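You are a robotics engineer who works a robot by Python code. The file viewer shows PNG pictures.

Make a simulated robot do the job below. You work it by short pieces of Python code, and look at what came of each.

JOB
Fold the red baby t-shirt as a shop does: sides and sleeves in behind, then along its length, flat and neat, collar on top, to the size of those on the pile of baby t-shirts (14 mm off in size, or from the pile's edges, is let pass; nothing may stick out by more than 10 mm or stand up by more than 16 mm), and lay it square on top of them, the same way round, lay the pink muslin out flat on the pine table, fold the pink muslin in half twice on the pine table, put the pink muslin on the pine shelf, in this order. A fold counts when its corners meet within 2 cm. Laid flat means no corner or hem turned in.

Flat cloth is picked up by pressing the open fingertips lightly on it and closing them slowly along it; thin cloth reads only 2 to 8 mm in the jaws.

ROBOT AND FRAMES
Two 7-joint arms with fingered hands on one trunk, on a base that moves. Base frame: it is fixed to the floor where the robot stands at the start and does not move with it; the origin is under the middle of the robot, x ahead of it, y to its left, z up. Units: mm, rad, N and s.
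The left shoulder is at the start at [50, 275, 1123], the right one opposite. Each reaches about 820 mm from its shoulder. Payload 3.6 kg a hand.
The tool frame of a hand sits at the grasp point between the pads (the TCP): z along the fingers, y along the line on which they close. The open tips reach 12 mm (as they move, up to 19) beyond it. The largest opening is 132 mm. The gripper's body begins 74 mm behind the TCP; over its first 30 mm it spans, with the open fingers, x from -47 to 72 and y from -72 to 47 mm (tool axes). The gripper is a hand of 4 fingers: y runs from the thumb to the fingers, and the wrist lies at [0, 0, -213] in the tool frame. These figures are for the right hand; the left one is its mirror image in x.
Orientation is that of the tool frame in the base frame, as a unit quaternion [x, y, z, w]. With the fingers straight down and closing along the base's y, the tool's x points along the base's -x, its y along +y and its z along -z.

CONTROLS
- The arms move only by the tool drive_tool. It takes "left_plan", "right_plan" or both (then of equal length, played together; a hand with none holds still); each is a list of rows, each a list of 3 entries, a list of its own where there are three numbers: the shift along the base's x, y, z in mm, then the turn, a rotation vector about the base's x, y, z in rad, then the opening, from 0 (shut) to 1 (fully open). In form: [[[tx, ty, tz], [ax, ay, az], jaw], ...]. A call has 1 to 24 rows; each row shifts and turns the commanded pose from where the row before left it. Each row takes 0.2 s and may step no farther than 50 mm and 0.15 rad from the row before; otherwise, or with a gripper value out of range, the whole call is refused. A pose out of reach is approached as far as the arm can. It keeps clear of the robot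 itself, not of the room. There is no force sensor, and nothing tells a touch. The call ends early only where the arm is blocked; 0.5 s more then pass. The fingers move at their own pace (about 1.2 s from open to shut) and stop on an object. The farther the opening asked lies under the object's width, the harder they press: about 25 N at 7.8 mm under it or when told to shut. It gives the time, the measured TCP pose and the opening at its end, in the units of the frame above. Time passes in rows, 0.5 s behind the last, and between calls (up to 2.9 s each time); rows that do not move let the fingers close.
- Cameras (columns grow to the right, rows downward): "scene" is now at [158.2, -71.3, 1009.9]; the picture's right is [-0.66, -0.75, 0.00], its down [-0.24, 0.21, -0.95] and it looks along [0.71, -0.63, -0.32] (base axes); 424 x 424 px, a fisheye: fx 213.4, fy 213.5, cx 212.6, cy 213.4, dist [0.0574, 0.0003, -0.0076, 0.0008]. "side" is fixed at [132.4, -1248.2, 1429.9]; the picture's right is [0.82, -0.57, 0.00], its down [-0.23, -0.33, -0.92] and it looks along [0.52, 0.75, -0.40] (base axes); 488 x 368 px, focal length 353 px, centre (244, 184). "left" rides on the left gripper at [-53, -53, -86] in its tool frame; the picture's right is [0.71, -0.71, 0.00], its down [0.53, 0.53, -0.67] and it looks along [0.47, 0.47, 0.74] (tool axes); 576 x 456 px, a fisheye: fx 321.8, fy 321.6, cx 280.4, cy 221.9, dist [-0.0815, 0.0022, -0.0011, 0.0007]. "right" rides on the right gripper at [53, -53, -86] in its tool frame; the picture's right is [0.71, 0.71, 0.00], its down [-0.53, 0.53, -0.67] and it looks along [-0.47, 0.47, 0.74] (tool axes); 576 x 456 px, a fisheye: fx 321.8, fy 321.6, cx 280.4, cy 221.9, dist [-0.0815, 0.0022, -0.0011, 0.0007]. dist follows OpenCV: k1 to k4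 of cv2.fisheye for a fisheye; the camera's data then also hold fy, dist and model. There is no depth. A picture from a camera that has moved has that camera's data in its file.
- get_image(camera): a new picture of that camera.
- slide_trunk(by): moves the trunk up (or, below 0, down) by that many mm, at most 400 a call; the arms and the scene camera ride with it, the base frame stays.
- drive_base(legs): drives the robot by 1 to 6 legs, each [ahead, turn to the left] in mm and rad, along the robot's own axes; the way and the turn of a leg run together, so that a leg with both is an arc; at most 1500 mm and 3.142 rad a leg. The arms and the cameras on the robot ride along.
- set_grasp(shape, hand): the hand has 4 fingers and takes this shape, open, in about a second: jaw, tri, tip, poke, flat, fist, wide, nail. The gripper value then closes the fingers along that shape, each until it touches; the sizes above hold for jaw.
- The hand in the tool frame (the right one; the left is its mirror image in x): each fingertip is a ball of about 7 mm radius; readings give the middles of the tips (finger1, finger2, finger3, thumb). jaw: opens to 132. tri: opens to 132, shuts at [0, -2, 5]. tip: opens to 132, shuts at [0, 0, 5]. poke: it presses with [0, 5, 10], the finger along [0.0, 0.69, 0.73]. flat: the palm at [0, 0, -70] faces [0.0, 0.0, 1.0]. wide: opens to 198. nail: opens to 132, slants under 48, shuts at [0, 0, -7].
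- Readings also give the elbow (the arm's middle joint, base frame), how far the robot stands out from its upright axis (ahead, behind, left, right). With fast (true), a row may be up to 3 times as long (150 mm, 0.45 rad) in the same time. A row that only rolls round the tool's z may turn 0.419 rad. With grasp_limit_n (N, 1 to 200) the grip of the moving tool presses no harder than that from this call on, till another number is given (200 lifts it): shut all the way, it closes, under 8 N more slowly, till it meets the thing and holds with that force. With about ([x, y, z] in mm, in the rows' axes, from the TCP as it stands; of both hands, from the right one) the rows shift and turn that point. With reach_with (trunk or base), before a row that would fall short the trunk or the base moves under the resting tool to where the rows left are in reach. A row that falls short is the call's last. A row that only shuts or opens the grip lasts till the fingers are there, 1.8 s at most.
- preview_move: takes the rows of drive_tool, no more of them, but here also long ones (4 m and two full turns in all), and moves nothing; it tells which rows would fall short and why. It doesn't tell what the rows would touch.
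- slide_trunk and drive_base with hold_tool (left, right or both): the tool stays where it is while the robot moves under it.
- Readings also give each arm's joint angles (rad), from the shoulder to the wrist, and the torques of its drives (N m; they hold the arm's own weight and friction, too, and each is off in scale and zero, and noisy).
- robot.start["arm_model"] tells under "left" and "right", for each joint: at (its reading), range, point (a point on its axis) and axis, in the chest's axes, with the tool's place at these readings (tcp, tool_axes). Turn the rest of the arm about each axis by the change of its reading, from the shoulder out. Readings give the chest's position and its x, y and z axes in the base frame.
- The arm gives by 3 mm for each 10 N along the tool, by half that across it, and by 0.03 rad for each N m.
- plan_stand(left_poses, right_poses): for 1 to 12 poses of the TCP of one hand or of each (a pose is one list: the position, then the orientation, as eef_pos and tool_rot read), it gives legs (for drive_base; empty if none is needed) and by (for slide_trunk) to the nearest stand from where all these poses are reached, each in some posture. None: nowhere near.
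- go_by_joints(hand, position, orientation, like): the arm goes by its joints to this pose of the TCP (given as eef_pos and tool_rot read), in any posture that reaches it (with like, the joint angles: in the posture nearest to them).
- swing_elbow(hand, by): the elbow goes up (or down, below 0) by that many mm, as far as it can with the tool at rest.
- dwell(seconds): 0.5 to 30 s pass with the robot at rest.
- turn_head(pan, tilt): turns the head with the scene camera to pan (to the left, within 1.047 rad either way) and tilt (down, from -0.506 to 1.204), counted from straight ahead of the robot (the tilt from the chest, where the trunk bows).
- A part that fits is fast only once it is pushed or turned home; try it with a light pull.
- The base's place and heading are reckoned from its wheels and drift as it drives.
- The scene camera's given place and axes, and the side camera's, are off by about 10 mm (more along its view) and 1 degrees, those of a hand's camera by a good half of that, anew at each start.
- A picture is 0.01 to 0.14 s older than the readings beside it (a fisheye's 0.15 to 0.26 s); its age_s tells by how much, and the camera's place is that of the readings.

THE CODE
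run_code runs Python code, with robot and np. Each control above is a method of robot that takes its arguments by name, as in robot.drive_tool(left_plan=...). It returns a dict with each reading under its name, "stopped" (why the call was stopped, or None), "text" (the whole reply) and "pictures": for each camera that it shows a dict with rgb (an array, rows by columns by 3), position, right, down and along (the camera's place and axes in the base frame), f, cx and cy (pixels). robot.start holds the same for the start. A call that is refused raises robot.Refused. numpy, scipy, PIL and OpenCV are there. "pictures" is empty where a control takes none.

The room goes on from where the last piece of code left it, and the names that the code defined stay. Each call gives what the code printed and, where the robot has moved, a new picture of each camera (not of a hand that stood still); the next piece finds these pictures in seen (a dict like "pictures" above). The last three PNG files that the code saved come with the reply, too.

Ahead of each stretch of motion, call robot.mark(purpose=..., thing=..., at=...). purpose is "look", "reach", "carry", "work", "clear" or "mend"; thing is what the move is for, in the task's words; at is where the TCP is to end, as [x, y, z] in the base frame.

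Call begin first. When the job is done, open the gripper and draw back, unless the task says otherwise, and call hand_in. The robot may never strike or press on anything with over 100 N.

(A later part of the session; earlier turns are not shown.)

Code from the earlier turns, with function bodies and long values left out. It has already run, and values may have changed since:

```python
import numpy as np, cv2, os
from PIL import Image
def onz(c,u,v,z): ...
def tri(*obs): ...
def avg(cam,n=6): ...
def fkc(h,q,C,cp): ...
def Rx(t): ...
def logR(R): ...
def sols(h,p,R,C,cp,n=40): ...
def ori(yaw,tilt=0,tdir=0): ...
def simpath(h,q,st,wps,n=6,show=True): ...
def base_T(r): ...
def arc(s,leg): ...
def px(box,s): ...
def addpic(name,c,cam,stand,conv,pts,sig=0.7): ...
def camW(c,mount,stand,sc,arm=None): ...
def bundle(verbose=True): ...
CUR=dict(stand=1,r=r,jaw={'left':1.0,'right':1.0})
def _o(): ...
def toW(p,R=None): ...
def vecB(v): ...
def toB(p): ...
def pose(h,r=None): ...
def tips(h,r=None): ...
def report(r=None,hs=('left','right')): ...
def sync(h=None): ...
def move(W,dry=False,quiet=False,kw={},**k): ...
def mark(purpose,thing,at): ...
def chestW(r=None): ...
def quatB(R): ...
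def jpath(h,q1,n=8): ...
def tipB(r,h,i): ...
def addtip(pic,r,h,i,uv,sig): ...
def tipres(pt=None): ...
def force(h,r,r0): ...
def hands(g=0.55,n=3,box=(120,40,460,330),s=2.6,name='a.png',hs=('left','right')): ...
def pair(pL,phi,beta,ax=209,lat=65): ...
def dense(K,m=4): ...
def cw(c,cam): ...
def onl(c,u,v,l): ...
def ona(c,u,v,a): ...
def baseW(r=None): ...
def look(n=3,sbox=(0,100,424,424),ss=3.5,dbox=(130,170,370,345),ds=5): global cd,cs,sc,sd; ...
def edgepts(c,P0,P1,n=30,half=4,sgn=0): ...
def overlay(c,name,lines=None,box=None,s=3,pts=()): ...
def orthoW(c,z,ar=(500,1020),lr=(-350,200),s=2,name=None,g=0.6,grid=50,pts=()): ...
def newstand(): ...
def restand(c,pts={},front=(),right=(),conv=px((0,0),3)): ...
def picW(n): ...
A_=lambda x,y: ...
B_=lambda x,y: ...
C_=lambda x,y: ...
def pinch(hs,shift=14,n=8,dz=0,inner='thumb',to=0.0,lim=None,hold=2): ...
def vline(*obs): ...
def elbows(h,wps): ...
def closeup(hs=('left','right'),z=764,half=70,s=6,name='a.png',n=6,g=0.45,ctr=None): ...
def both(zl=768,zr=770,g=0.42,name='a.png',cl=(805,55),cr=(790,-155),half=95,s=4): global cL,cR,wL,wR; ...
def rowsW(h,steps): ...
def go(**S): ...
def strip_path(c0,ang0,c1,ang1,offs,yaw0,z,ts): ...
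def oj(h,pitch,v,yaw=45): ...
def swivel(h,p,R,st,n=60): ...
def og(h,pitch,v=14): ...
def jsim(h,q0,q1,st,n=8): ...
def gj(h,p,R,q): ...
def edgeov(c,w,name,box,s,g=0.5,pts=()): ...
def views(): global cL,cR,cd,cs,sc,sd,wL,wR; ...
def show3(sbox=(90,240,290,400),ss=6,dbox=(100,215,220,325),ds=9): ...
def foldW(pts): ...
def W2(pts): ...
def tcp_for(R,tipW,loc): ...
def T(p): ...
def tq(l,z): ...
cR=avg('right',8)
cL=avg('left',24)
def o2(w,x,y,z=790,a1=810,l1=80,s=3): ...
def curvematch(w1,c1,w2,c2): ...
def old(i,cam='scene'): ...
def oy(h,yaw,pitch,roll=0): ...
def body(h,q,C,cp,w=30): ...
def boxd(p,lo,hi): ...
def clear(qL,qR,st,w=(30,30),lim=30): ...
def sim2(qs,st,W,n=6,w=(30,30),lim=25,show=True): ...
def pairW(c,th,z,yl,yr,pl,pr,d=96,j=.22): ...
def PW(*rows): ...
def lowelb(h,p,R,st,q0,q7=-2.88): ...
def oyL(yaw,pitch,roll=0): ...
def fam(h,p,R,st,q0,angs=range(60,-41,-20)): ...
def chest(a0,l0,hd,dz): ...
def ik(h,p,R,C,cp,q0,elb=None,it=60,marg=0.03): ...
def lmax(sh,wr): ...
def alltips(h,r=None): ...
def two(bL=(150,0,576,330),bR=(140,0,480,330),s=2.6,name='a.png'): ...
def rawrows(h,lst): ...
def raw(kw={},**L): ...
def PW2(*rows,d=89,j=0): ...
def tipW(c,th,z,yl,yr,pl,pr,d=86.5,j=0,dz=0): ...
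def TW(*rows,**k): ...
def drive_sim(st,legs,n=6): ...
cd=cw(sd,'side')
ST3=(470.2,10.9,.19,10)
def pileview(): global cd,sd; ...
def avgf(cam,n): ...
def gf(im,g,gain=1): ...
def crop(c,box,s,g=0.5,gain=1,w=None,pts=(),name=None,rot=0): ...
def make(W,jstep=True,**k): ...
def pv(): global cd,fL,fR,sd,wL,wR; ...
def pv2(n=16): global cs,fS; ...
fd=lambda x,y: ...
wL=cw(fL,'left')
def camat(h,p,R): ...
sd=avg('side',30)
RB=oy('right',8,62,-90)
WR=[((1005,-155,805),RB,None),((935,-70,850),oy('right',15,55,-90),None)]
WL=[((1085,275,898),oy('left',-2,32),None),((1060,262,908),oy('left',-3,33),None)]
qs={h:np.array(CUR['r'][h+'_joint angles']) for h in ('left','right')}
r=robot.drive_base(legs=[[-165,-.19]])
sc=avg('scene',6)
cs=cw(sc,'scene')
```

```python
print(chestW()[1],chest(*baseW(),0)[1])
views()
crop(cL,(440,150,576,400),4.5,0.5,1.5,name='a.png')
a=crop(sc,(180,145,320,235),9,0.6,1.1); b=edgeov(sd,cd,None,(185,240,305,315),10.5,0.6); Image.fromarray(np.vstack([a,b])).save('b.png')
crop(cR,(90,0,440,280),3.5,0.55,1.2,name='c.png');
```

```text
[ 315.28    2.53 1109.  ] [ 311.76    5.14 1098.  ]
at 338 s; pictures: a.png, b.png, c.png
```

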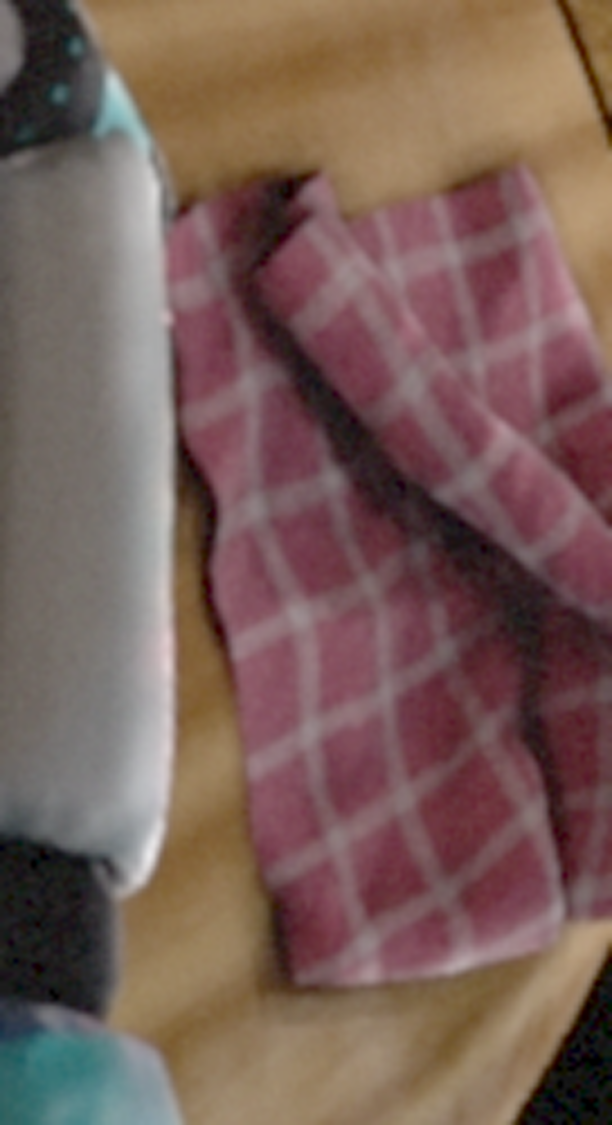

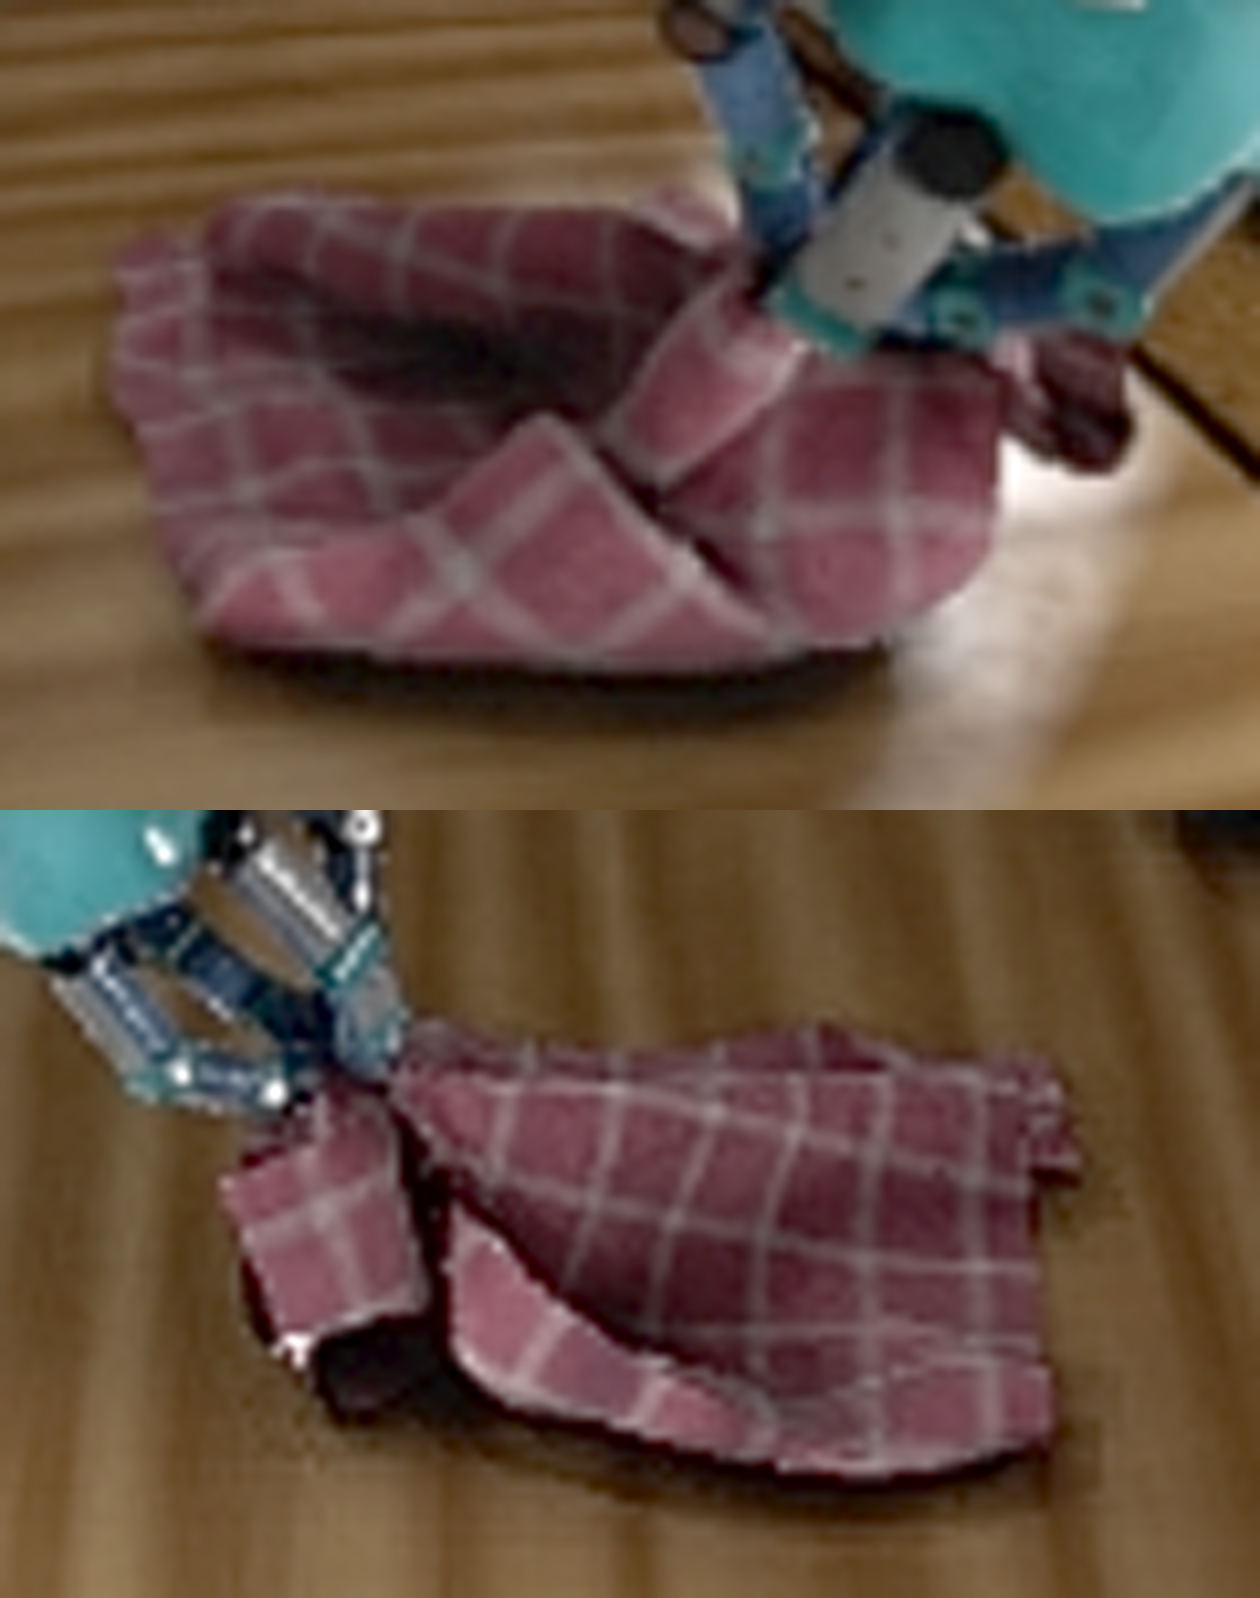

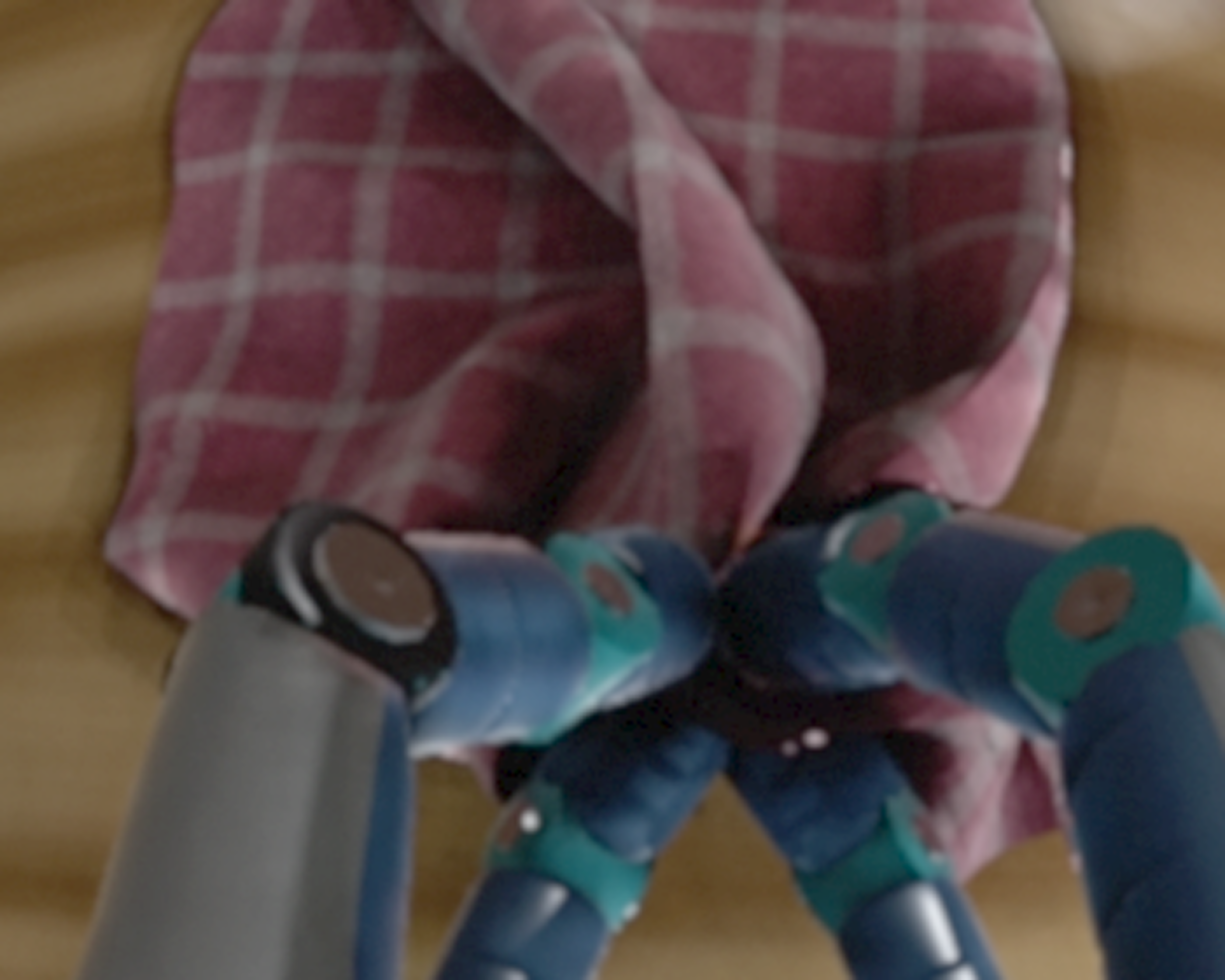

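```python
q9=px((180,145,320,235),9); l45=px((440,150,576,400),4.5); d10=lambda x,y:(185+(x+.5)/10.5-.5,240+(y-810+.5)/10.5-.5)
print('N ray',[onz(cs,*q9(545,413),z).round() for z in (780,795,810,825,840)])
print('fold left',tri((cs,*q9(200,620)),(wL,*l45(292,982))),'fold mid',onz(cs,*q9(580,668),770))
print('C',tri((cs,*q9(112,262)),(wL,*l45(168,225))),'FR',tri((cd,*d10(1052,1440)),(wL,*l45(527,163))))
for xy in [(520,740),(545,800),(565,925)]: print(xy,tri((cs,*q9(545,413)),(wL,*l45(*xy))))
print('stripes',[onz(wL,*l45(*xy),762).round() for xy in [(185,295),(195,418),(228,525),(238,650),(255,770),(275,880),(365,945)]])
ST4=(*baseW(),10); print(ST4); qs={h:np.array(CUR['r'][h+'_joint angles']) for h in ('left','right')}
print(fkc('left',qs['left'],*chest(*ST4))[0],fkc('left',qs['left'],*chestW())[0],pose('left')[0]); print(chestW()[0].round(3),chest(*ST4)[0].round(3))
```

```text
N ray [array([ 808., -141.,  780.]), array([ 784., -133.,  795.]), array([ 761., -124.,  810.]), array([ 737., -115.,  825.]), array([ 714., -106.,  840.])]
fold left (array([758.51, -54.2 , 770.74]), [2.4, 2.4]) fold mid [ 732.57 -125.09  770.  ]
C (array([934.59, -63.37, 764.51]), [3.3, 3.3]) FR (array([ 917.02, -227.42,  770.94]), [2.1, 2.1])
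(520, 740) (array([ 784.92, -131.07,  792.35]), [2.8, 2.8])
(545, 800) (array([ 769.93, -126.16,  803.  ]), [1.5, 1.5])
(565, 925) (array([ 742.35, -115.12,  819.84]), [2.4, 2.4])
stripes [array([920., -67., 762.]), array([893., -59., 762.]), array([868., -60., 762.]), array([840., -55., 762.]), array([812., -54., 762.]), array([783., -55., 762.]), array([749., -86., 762.])]
(np.float64(304.75697604299216), np.float64(5.110438329327597), np.float64(0.0035979444668622646), 10)
[932.92 137.68 915.69] [933.51 134.52 907.  ] [932.97 135.29 906.5 ]
[[ 1.   -0.    0.05]
 [ 0.    1.    0.  ]
 [-0.05  0.    1.  ]] [[ 1.   -0.    0.03]
 [ 0.    1.    0.  ]
 [-0.03  0.    1.  ]]
at 338 s; pictures: none, as the robot has not moved
```

```python
ST4=(304.8,5.1,0.0036,2)
RN=oy('left',-88,42)
WL=[((850,60,900),oy('left',-50,38),.45),((768,-65,850),RN,.45),((765,-118,800),RN,.35)]
sim2(qs,ST4,{'left':WL},n=8,w=(46,10),lim=40);
```

```text
l [850.  60. 900.] err 0 elb [546. 331. 871.] wr [ 741.  190. 1032.] [ 0.65  0.25 -0.31  1.81  0.7  -1.35  2.21]
      {}
l [768. -65. 850.] err 0 elb [569. 281. 887.] wr [763.  95. 994.] [ 0.77  0.13 -0.51  1.53  1.07 -1.37  1.72]
      {'Lfing-Rfing': 40}
l [ 765. -118.  800.] err 0 elb [560. 243. 883.] wr [760.  42. 944.] [ 0.77  0.01 -0.59  1.33  1.   -1.22  1.64]
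      {'Lfing-Rfing': 13, 'Lfing-table': 14, 'Lcam-Rfing': 9, 'Lcam-Rhand': 35, 'Lcam-Rcam': 38}
at 338 s; pictures: none, as the robot has not moved
```

```python
RN=oy('left',-88,33)
mark('reach','pink muslin',(765,-118,800))
move({'left':[((850,60,895),oy('left',-50,35),.45),((765,-62,835),RN,None)]},step=40)
views(); crop(cL,(130,20,450,360),3.6,0.55,1.2,name='a.png')
crop(sc,(170,135,320,235),8,0.6,1.1,name='b.png');
```

```text
t 340.4 stopped None
left tcp [764.1 -62.4 835. ] z [ 0.03 -0.84 -0.55] y [ 0.69  0.41 -0.59] w 58.2 elb [543. 294. 870.] q [ 0.67  0.15 -0.51  1.54  1.16 -1.22  1.57]
    tips [[-0.5, 35.8, 5.3], [-0.3, -36.4, 5.4]] tq [10.44 -0.81  2.45  3.3   0.36  0.31  0.09]
at 340 s; pictures: scene, left, side, a.png, b.png
```

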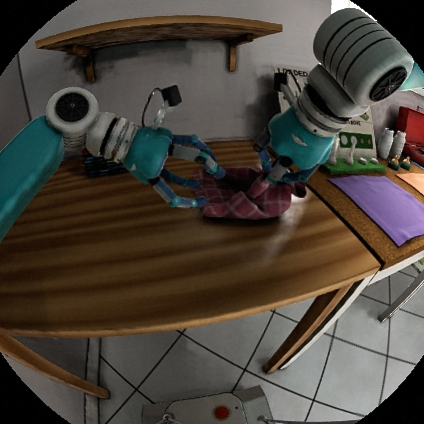

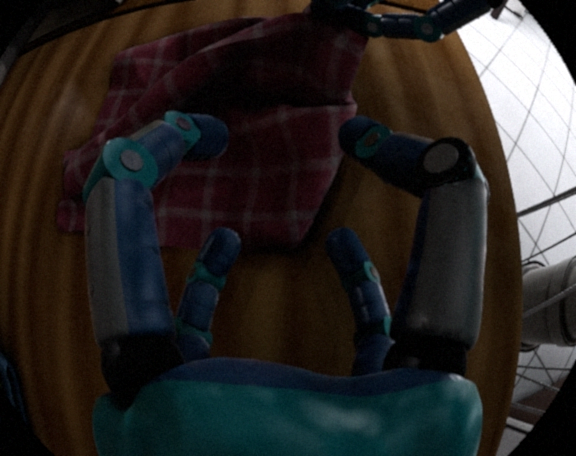

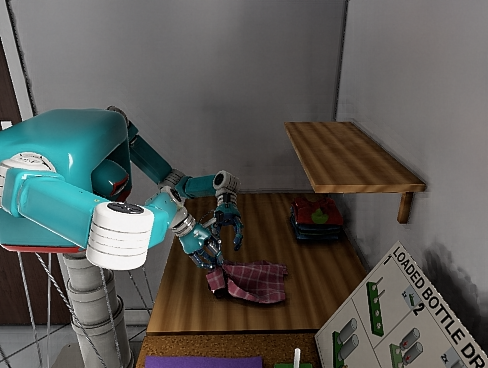

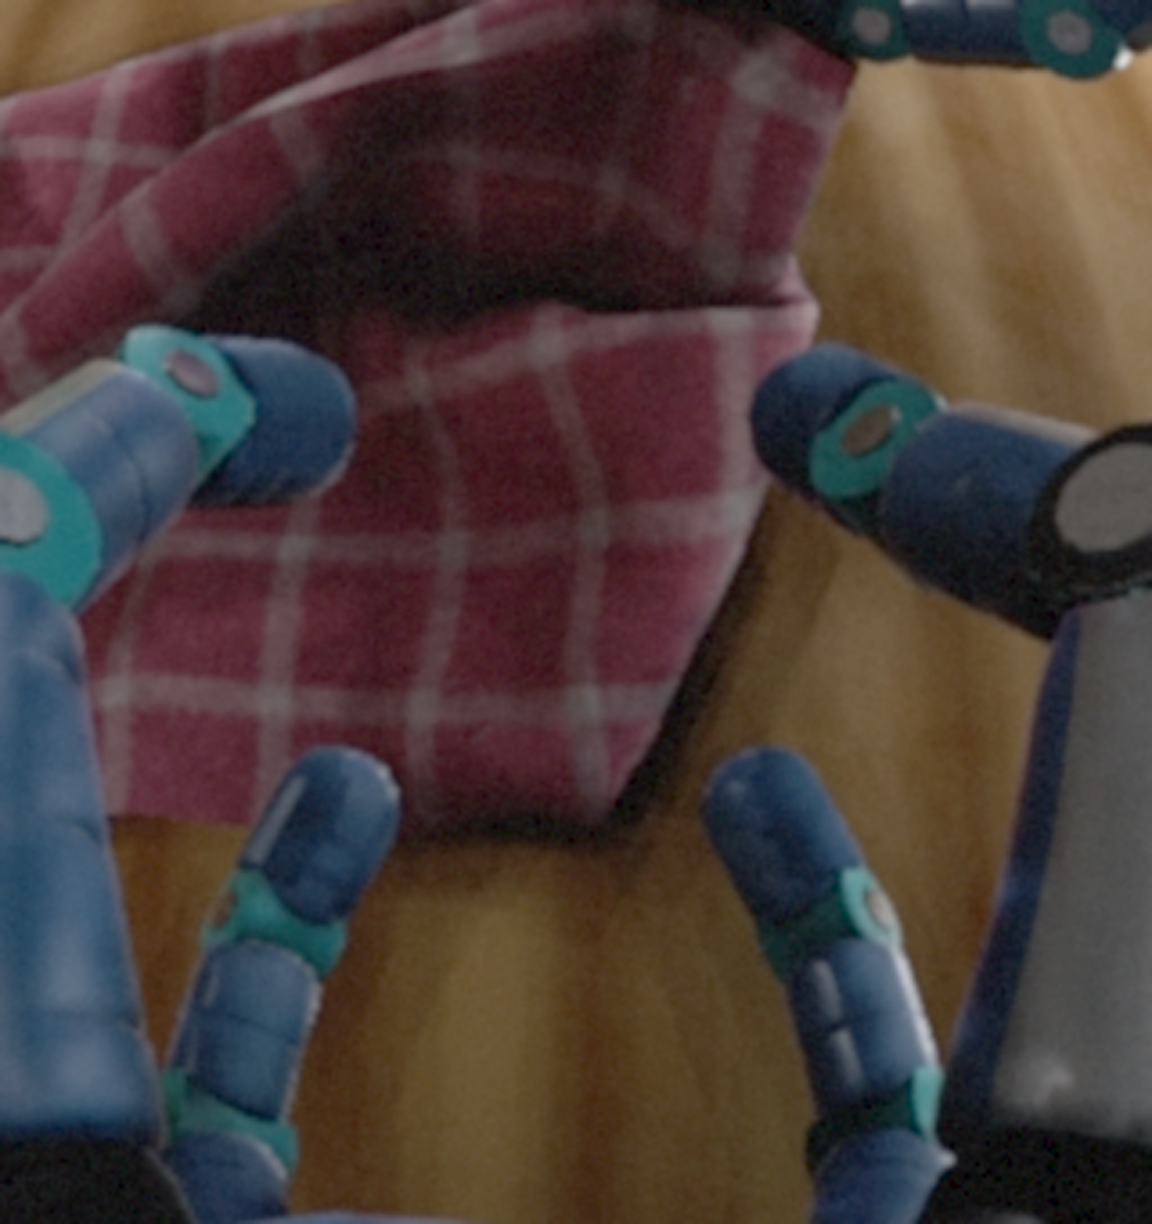

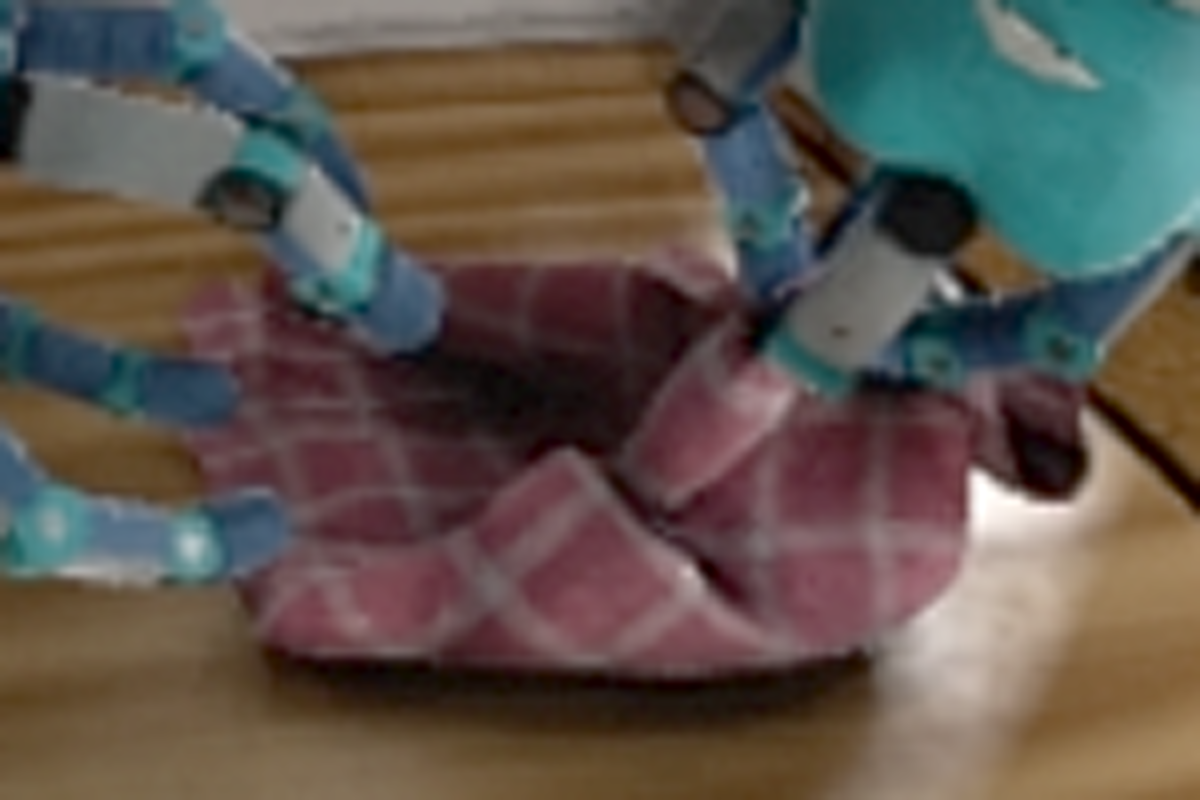

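```python
qs={h:np.array(CUR['r'][h+'_joint angles']) for h in ('left','right')}
WR=[((785,-160,950),oy('right',15,48,-90),None),((800,-130,1125),oy('right',25,32,-90),None)]
WL=[((770,10,880),oy('left',-80,25),None),((780,50,930),oy('left',-72,15),None)]
sim2(qs,ST4,{'right':WR,'left':WL},n=8,w=(58,10),lim=40)
mark('carry','pink muslin',WR[-1][0])
move({'right':WR,'left':WL},step=35)
r=robot.dwell(seconds=1.0); CUR['r']=r
views(); crop(sc,(150,20,330,230),6,0.6,1.1,name='b.png'); edgeov(sd,cd,'c.png',(170,130,310,300),7,0.6);
```

```text
r [ 785. -160.  950.] err 0 elb [ 586. -473. 1172.] wr [ 646. -197. 1110.] [ 1.55  1.13 -1.47  2.29  0.87 -1.16 -2.48]
l [770.  10. 880.] err 0 elb [515. 344. 849.] wr [736. 202. 971.] [ 0.53  0.27 -0.35  1.77  1.24 -1.21  1.65]
      {}
r [ 800. -130. 1125.] err 0 elb [ 552. -484. 1236.] wr [ 635. -207. 1239.] [ 1.78  1.26 -1.28  2.25  1.07 -1.03 -2.7 ]
l [780.  50. 930.] err 0 elb [492. 357. 838.] wr [716. 247. 986.] [ 0.45  0.29 -0.22  1.9   1.27 -1.14  1.7 ]
      {}
t 343.3 stopped None
right tcp [ 798.9 -129.9 1124.5] z [ 0.77  0.36 -0.53] y [-0.04 -0.8  -0.6 ] w 13.2 elb [ 558. -486. 1239.] q [ 1.77  1.25 -1.28  2.27  1.03 -1.04 -2.67]
    tips [[0.4, 8.2, 3.5], [-0.3, -10.1, 3.7]] tq [10.03  1.72  6.2  -2.34 -0.48  0.28  0.  ]
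left tcp [779.3  50.  929.9] z [ 0.3  -0.92 -0.26] y [ 0.62  0.39 -0.68] w 58.2 elb [488. 355. 843.] q [ 0.44  0.29 -0.22  1.91  1.27 -1.13  1.68]
    tips [[-0.5, 35.8, 5.3], [-0.3, -36.4, 5.4]] tq [9.08 1.14 2.04 3.35 0.31 0.49 0.01]
at 344 s; pictures: scene, right, left, side, b.png, c.png
```

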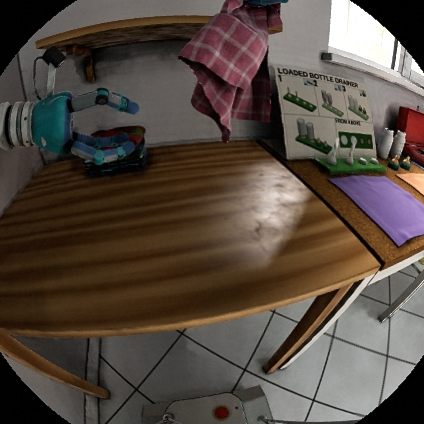

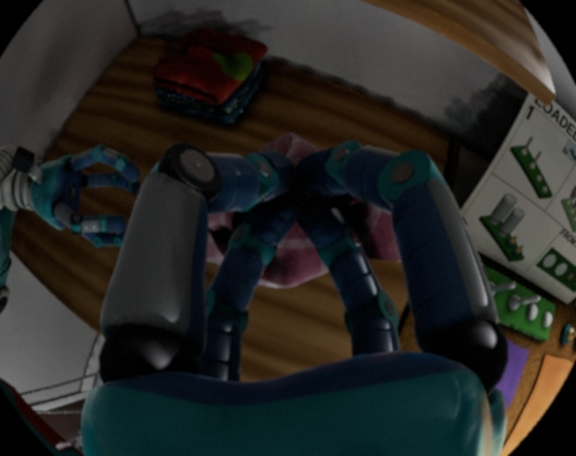

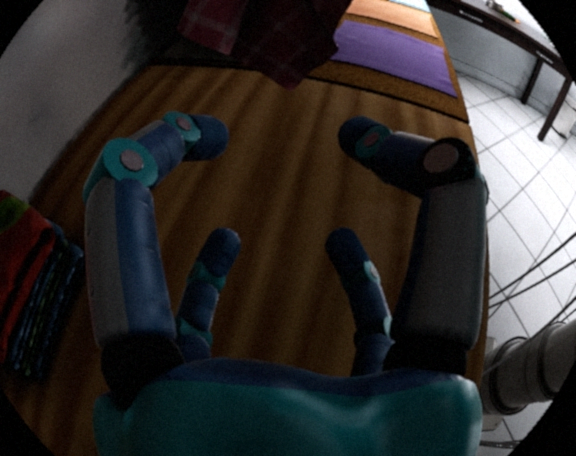

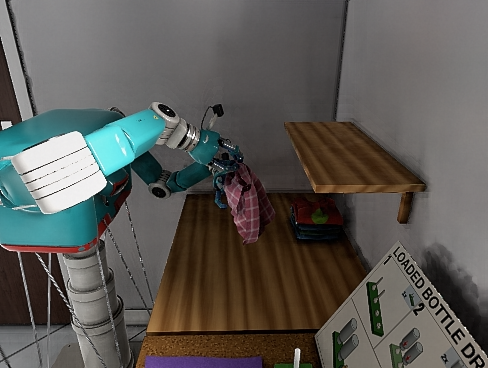

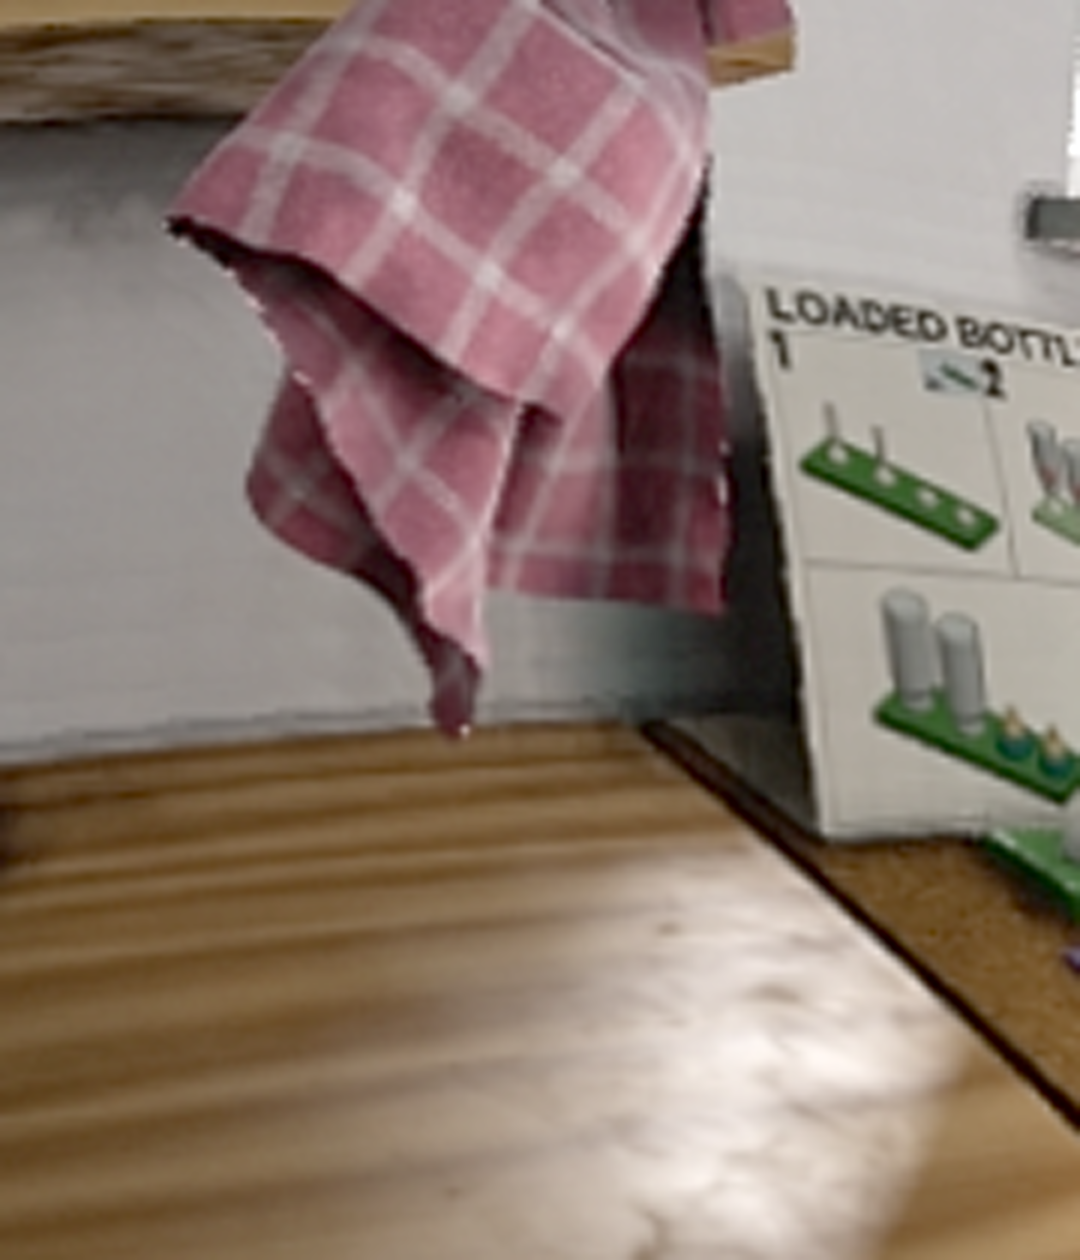

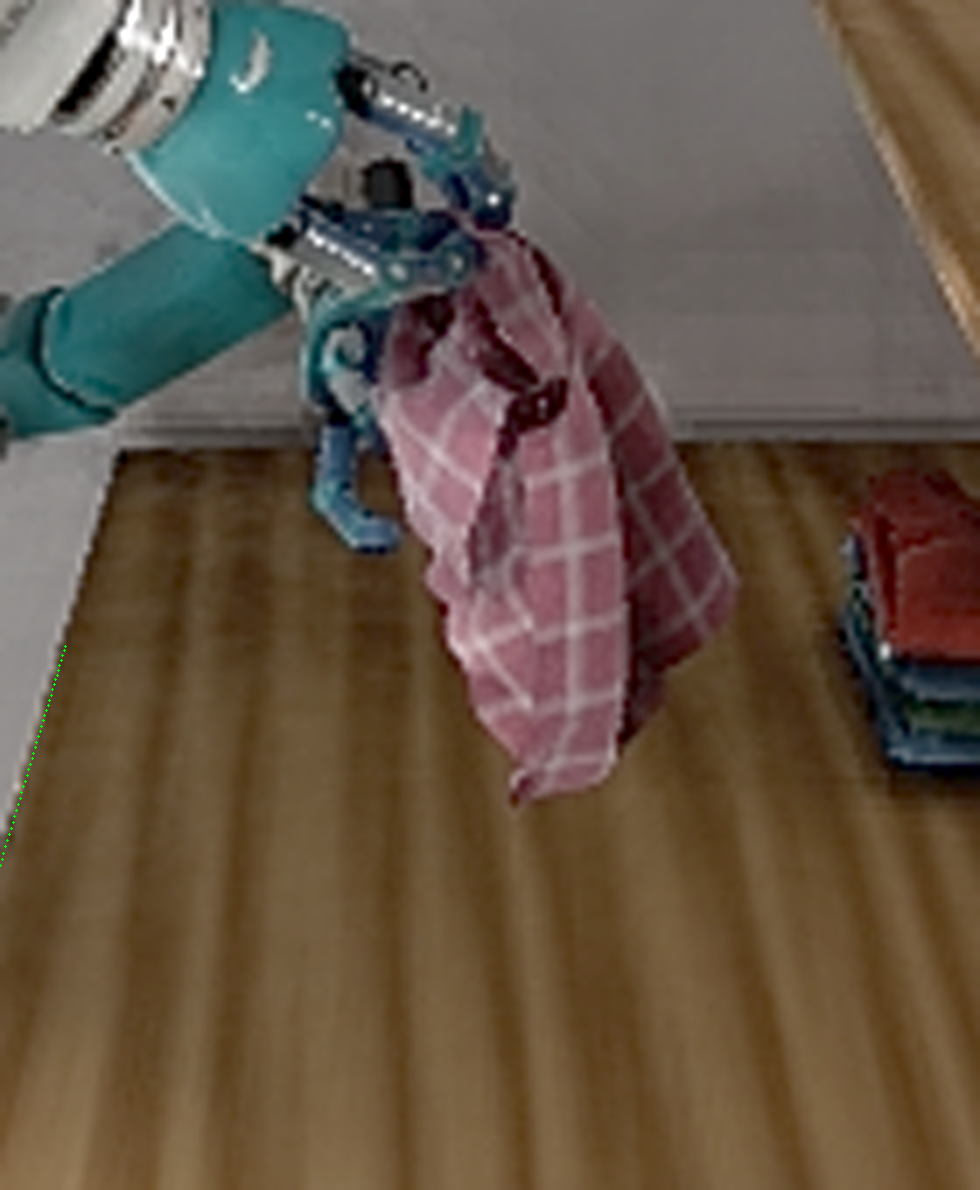

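```python
cL=avgf('left',12); sc=avgf('scene',12); sd=avgf('side',12)
crop(cL,(160,0,380,110),5.5,0.55,1.6,name='a.png')
S6=px((150,20,330,230),6); D7=px((170,130,310,300),7)
print('C',tri((cs,*S6(455,740)),(wL,290,88)),tri((cs,*S6(455,740)),(cd,*D7(515,805))))
print('FR',tri((cs,*S6(722,612)),(cd,*D7(515,795))),tri((cs,*S6(722,612)),(wL,290,88)))
print('N',tri((cs,*S6(560,420)),(wL,338,48)),tri((cs,*S6(560,420)),(cd,*D7(428,580))))
print('A',tri((cs,*S6(248,490)),(cd,*D7(738,590))),tri((cs,*S6(248,490)),(wL,178,32)))
crop(sc,(170,50,290,155),10,0.6,1.1,name='b.png'); crop(sd,(215,165,285,252),13,0.6,1.1,name='c.png');
```

```text
C (array([ 823.9 , -111.52,  872.89]), [0.8, 0.8]) (array([ 811.23, -112.48,  871.95]), [6.7, 6.7])
FR (array([ 807.08, -185.84,  917.06]), [0.5, 0.5]) (array([ 831.19, -173.44,  878.94]), [40.3, 40.3])
N (array([ 783.09, -112.76,  948.23]), [26.0, 26.0]) (array([ 775.63, -121.95,  971.89]), [0.4, 0.4])
A (array([900.15, -62.3 , 936.67]), [2.8, 2.8]) (array([892.01, -61.01, 943.09]), [3.0, 3.0])
at 344 s; pictures: a.png, b.png, c.png
```

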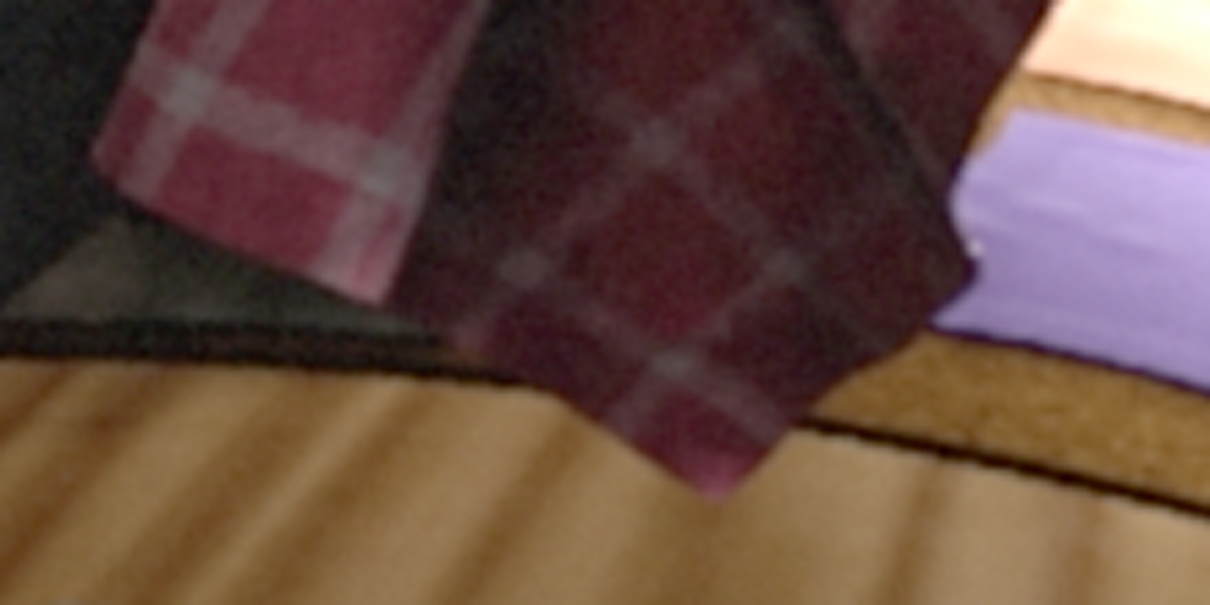

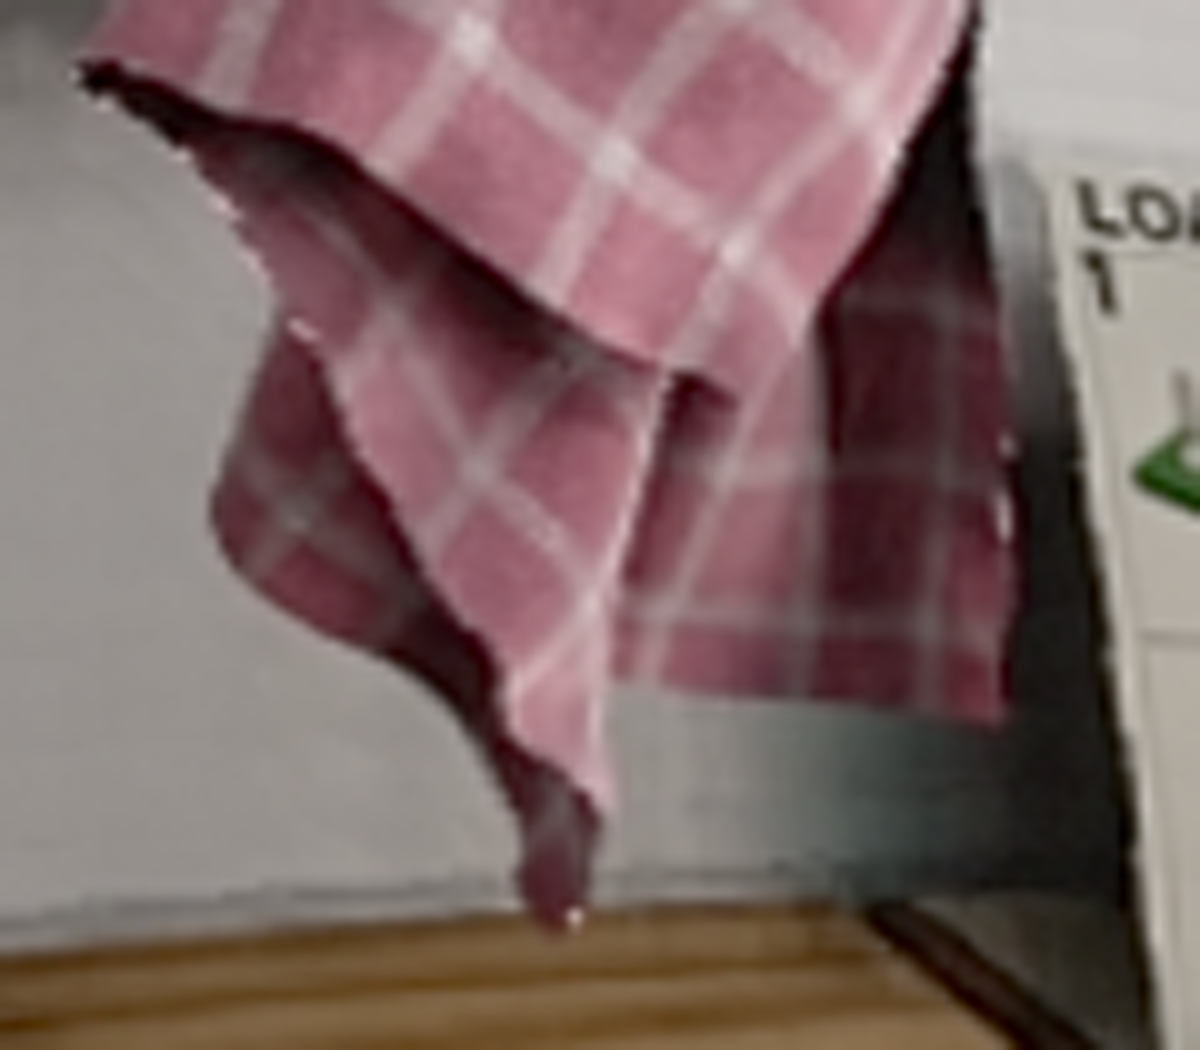

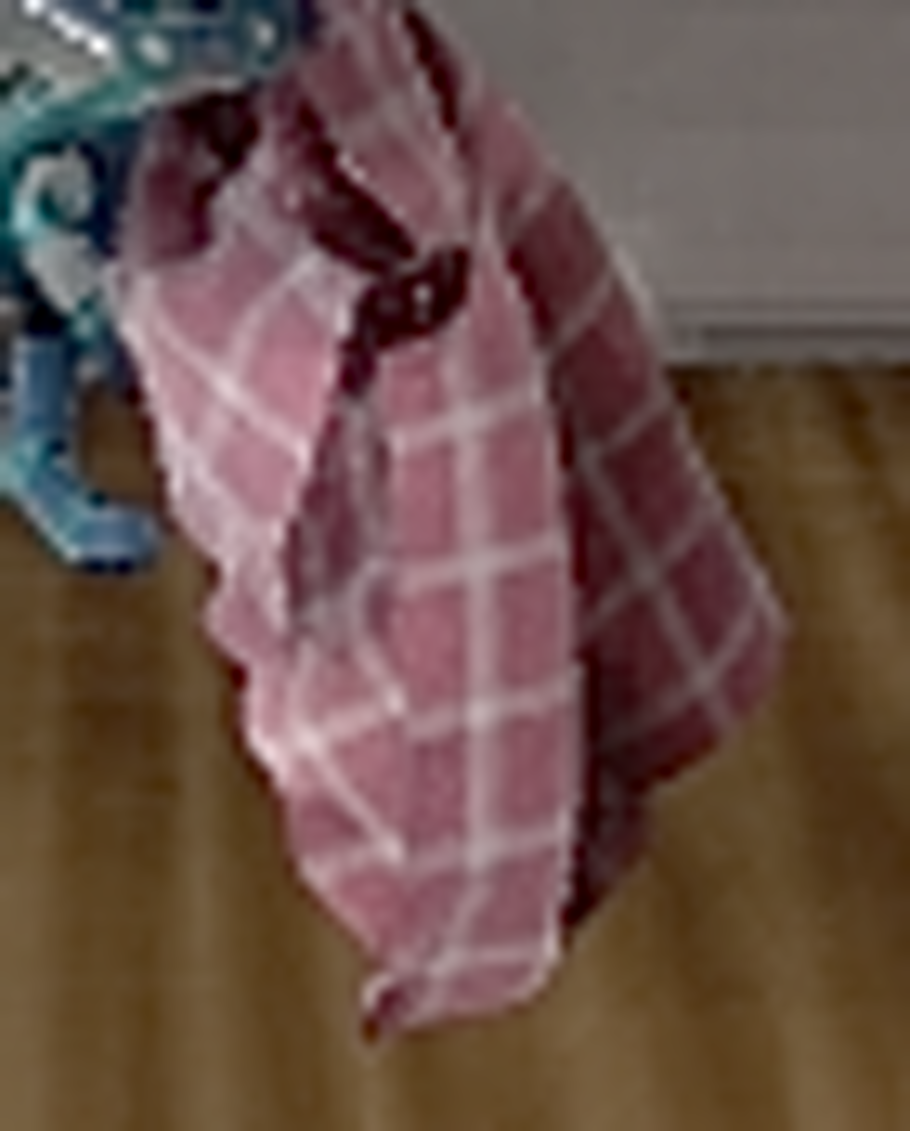

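```python
qs={h:np.array(CUR['r'][h+'_joint angles']) for h in ('left','right')}
RC=oy('left',-64,-25)
WR=[((795,-120,1195),oy('right',-20,32,-90),None),((795,-120,1195),oy('right',-20,32,-90),None)]
WL=[((790,-50,915),RC,.45),((824,-121,957),RC,.45)]
sim2(qs,ST4,{'right':WR,'left':WL},n=10,w=(58,10),lim=50)
# afterwards: left rises and pitches down, right goes down beside
q2=sim2(qs,ST4,{'right':WR,'left':WL},n=10,show=False)
sim2(q2,ST4,{'left':[((820,-60,1020),oy('left',-62,10),0),((810,0,1110),oy('left',-55,45),0)],'right':[((770,-200,1150),oy('right',0,25,-90),.5),((770,-190,950),oy('right',40,10,-90),.5)]},n=10,lim=50);
```

```text
r [ 795. -120. 1195.] err 0 elb [ 599. -346. 1304.] wr [ 624.  -57. 1309.] [ 2.1   0.81 -1.34  1.93  1.2  -1.84 -2.13]
l [790. -50. 915.] err 0 elb [426. 203. 814.] wr [705. 125. 824.] [ 0.27 -0.24 -0.15  1.44  1.83 -0.87  0.59]
      {'Lfore-table': 14, 'Lhand-table': 20}
r [ 795. -120. 1195.] err 0 elb [ 599. -346. 1304.] wr [ 624.  -57. 1309.] [ 2.1   0.81 -1.34  1.93  1.2  -1.84 -2.13]
l [ 824. -121.  957.] err 0 elb [472. 165. 847.] wr [739.  54. 866.] [ 0.48 -0.35 -0.14  1.26  1.8  -0.76  0.56]
      {'Lfore-table': 21, 'Lhand-table': 28}
l [ 820.  -60. 1020.] err 0 elb [542. 251. 866.] wr [ 721.  127. 1057.] [ 0.68 -0.01 -0.28  1.83  0.8  -1.07  2.02]
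r [ 770. -200. 1150.] err 0 elb [ 535. -486. 1259.] wr [ 575. -200. 1241.] [ 1.9   1.31 -1.32  2.44  0.94 -1.48 -2.28]
      {'Lup-table': 47}
l [ 810.    0. 1110.] err 0 elb [ 645.  253. 1014.] wr [ 723.  125. 1262.] [ 1.23  0.13 -0.18  1.74  0.83 -1.88  2.47]
r [ 770. -190.  950.] err 21 elb [ 429. -554.  987.] wr [ 608. -326.  987.] [ 0.34  1.19 -0.59  2.31  0.2  -0.37 -2.97]
      {}
at 344 s; pictures: none, as the robot has not moved
```

```python
RC=oy('left',-64,-20)
WR=[((797,-122,1222),oy('right',-20,30,-90),None)]
WL=[((788,-38,950),RC,.45)]
sim2(qs,ST4,{'right':WR,'left':WL},n=10,w=(58,10),lim=50)
mark('reach','pink muslin',(824,-121,985))
move({'right':WR,'left':WL},step=25,rstep=.09)
r=robot.dwell(seconds=1.0); CUR['r']=r
views(); crop(sc,(150,0,330,150),7,0.6,1.1,name='b.png'); crop(sd,(195,130,295,250),9,0.6,1.1,name='c.png'); crop(cL,(130,0,450,300),3.6,0.55,1.4,name='a.png');
```

```text
r [ 797. -122. 1222.] err 0 elb [ 591. -346. 1314.] wr [ 622.  -58. 1329.] [ 2.14  0.82 -1.33  1.9   1.2  -1.84 -2.18]
l [788. -38. 950.] err 0 elb [431. 229. 809.] wr [700. 144. 877.] [ 0.28 -0.15 -0.22  1.64  1.64 -0.77  0.91]
      {'Lfore-table': 38}
t 347.0 stopped None
right tcp [ 795.4 -122.5 1221.6] z [ 0.81 -0.3  -0.5 ] y [-0.57 -0.54 -0.61] w 13.2 elb [ 583. -346. 1337.] q [ 2.23  0.83 -1.43  1.92  1.24 -1.78 -2.13]
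    tips [[0.4, 8.2, 3.5], [-0.4, -10.1, 2.8]] tq [10.93  3.44  5.72 -2.87 -0.63 -0.02 -0.08]
left tcp [787.1 -37.4 950.5] z [ 0.41 -0.84  0.34] y [ 0.74  0.1  -0.67] w 58.2 elb [429. 227. 815.] q [ 0.28 -0.15 -0.22  1.65  1.65 -0.77  0.9 ]
    tips [[-0.5, 35.8, 5.3], [-0.3, -36.4, 5.4]] tq [ 7.91 -3.02 -0.63  4.56  0.29  0.01  0.1 ]
at 350 s; pictures: scene, right, left, side, b.png, c.png, a.png
```

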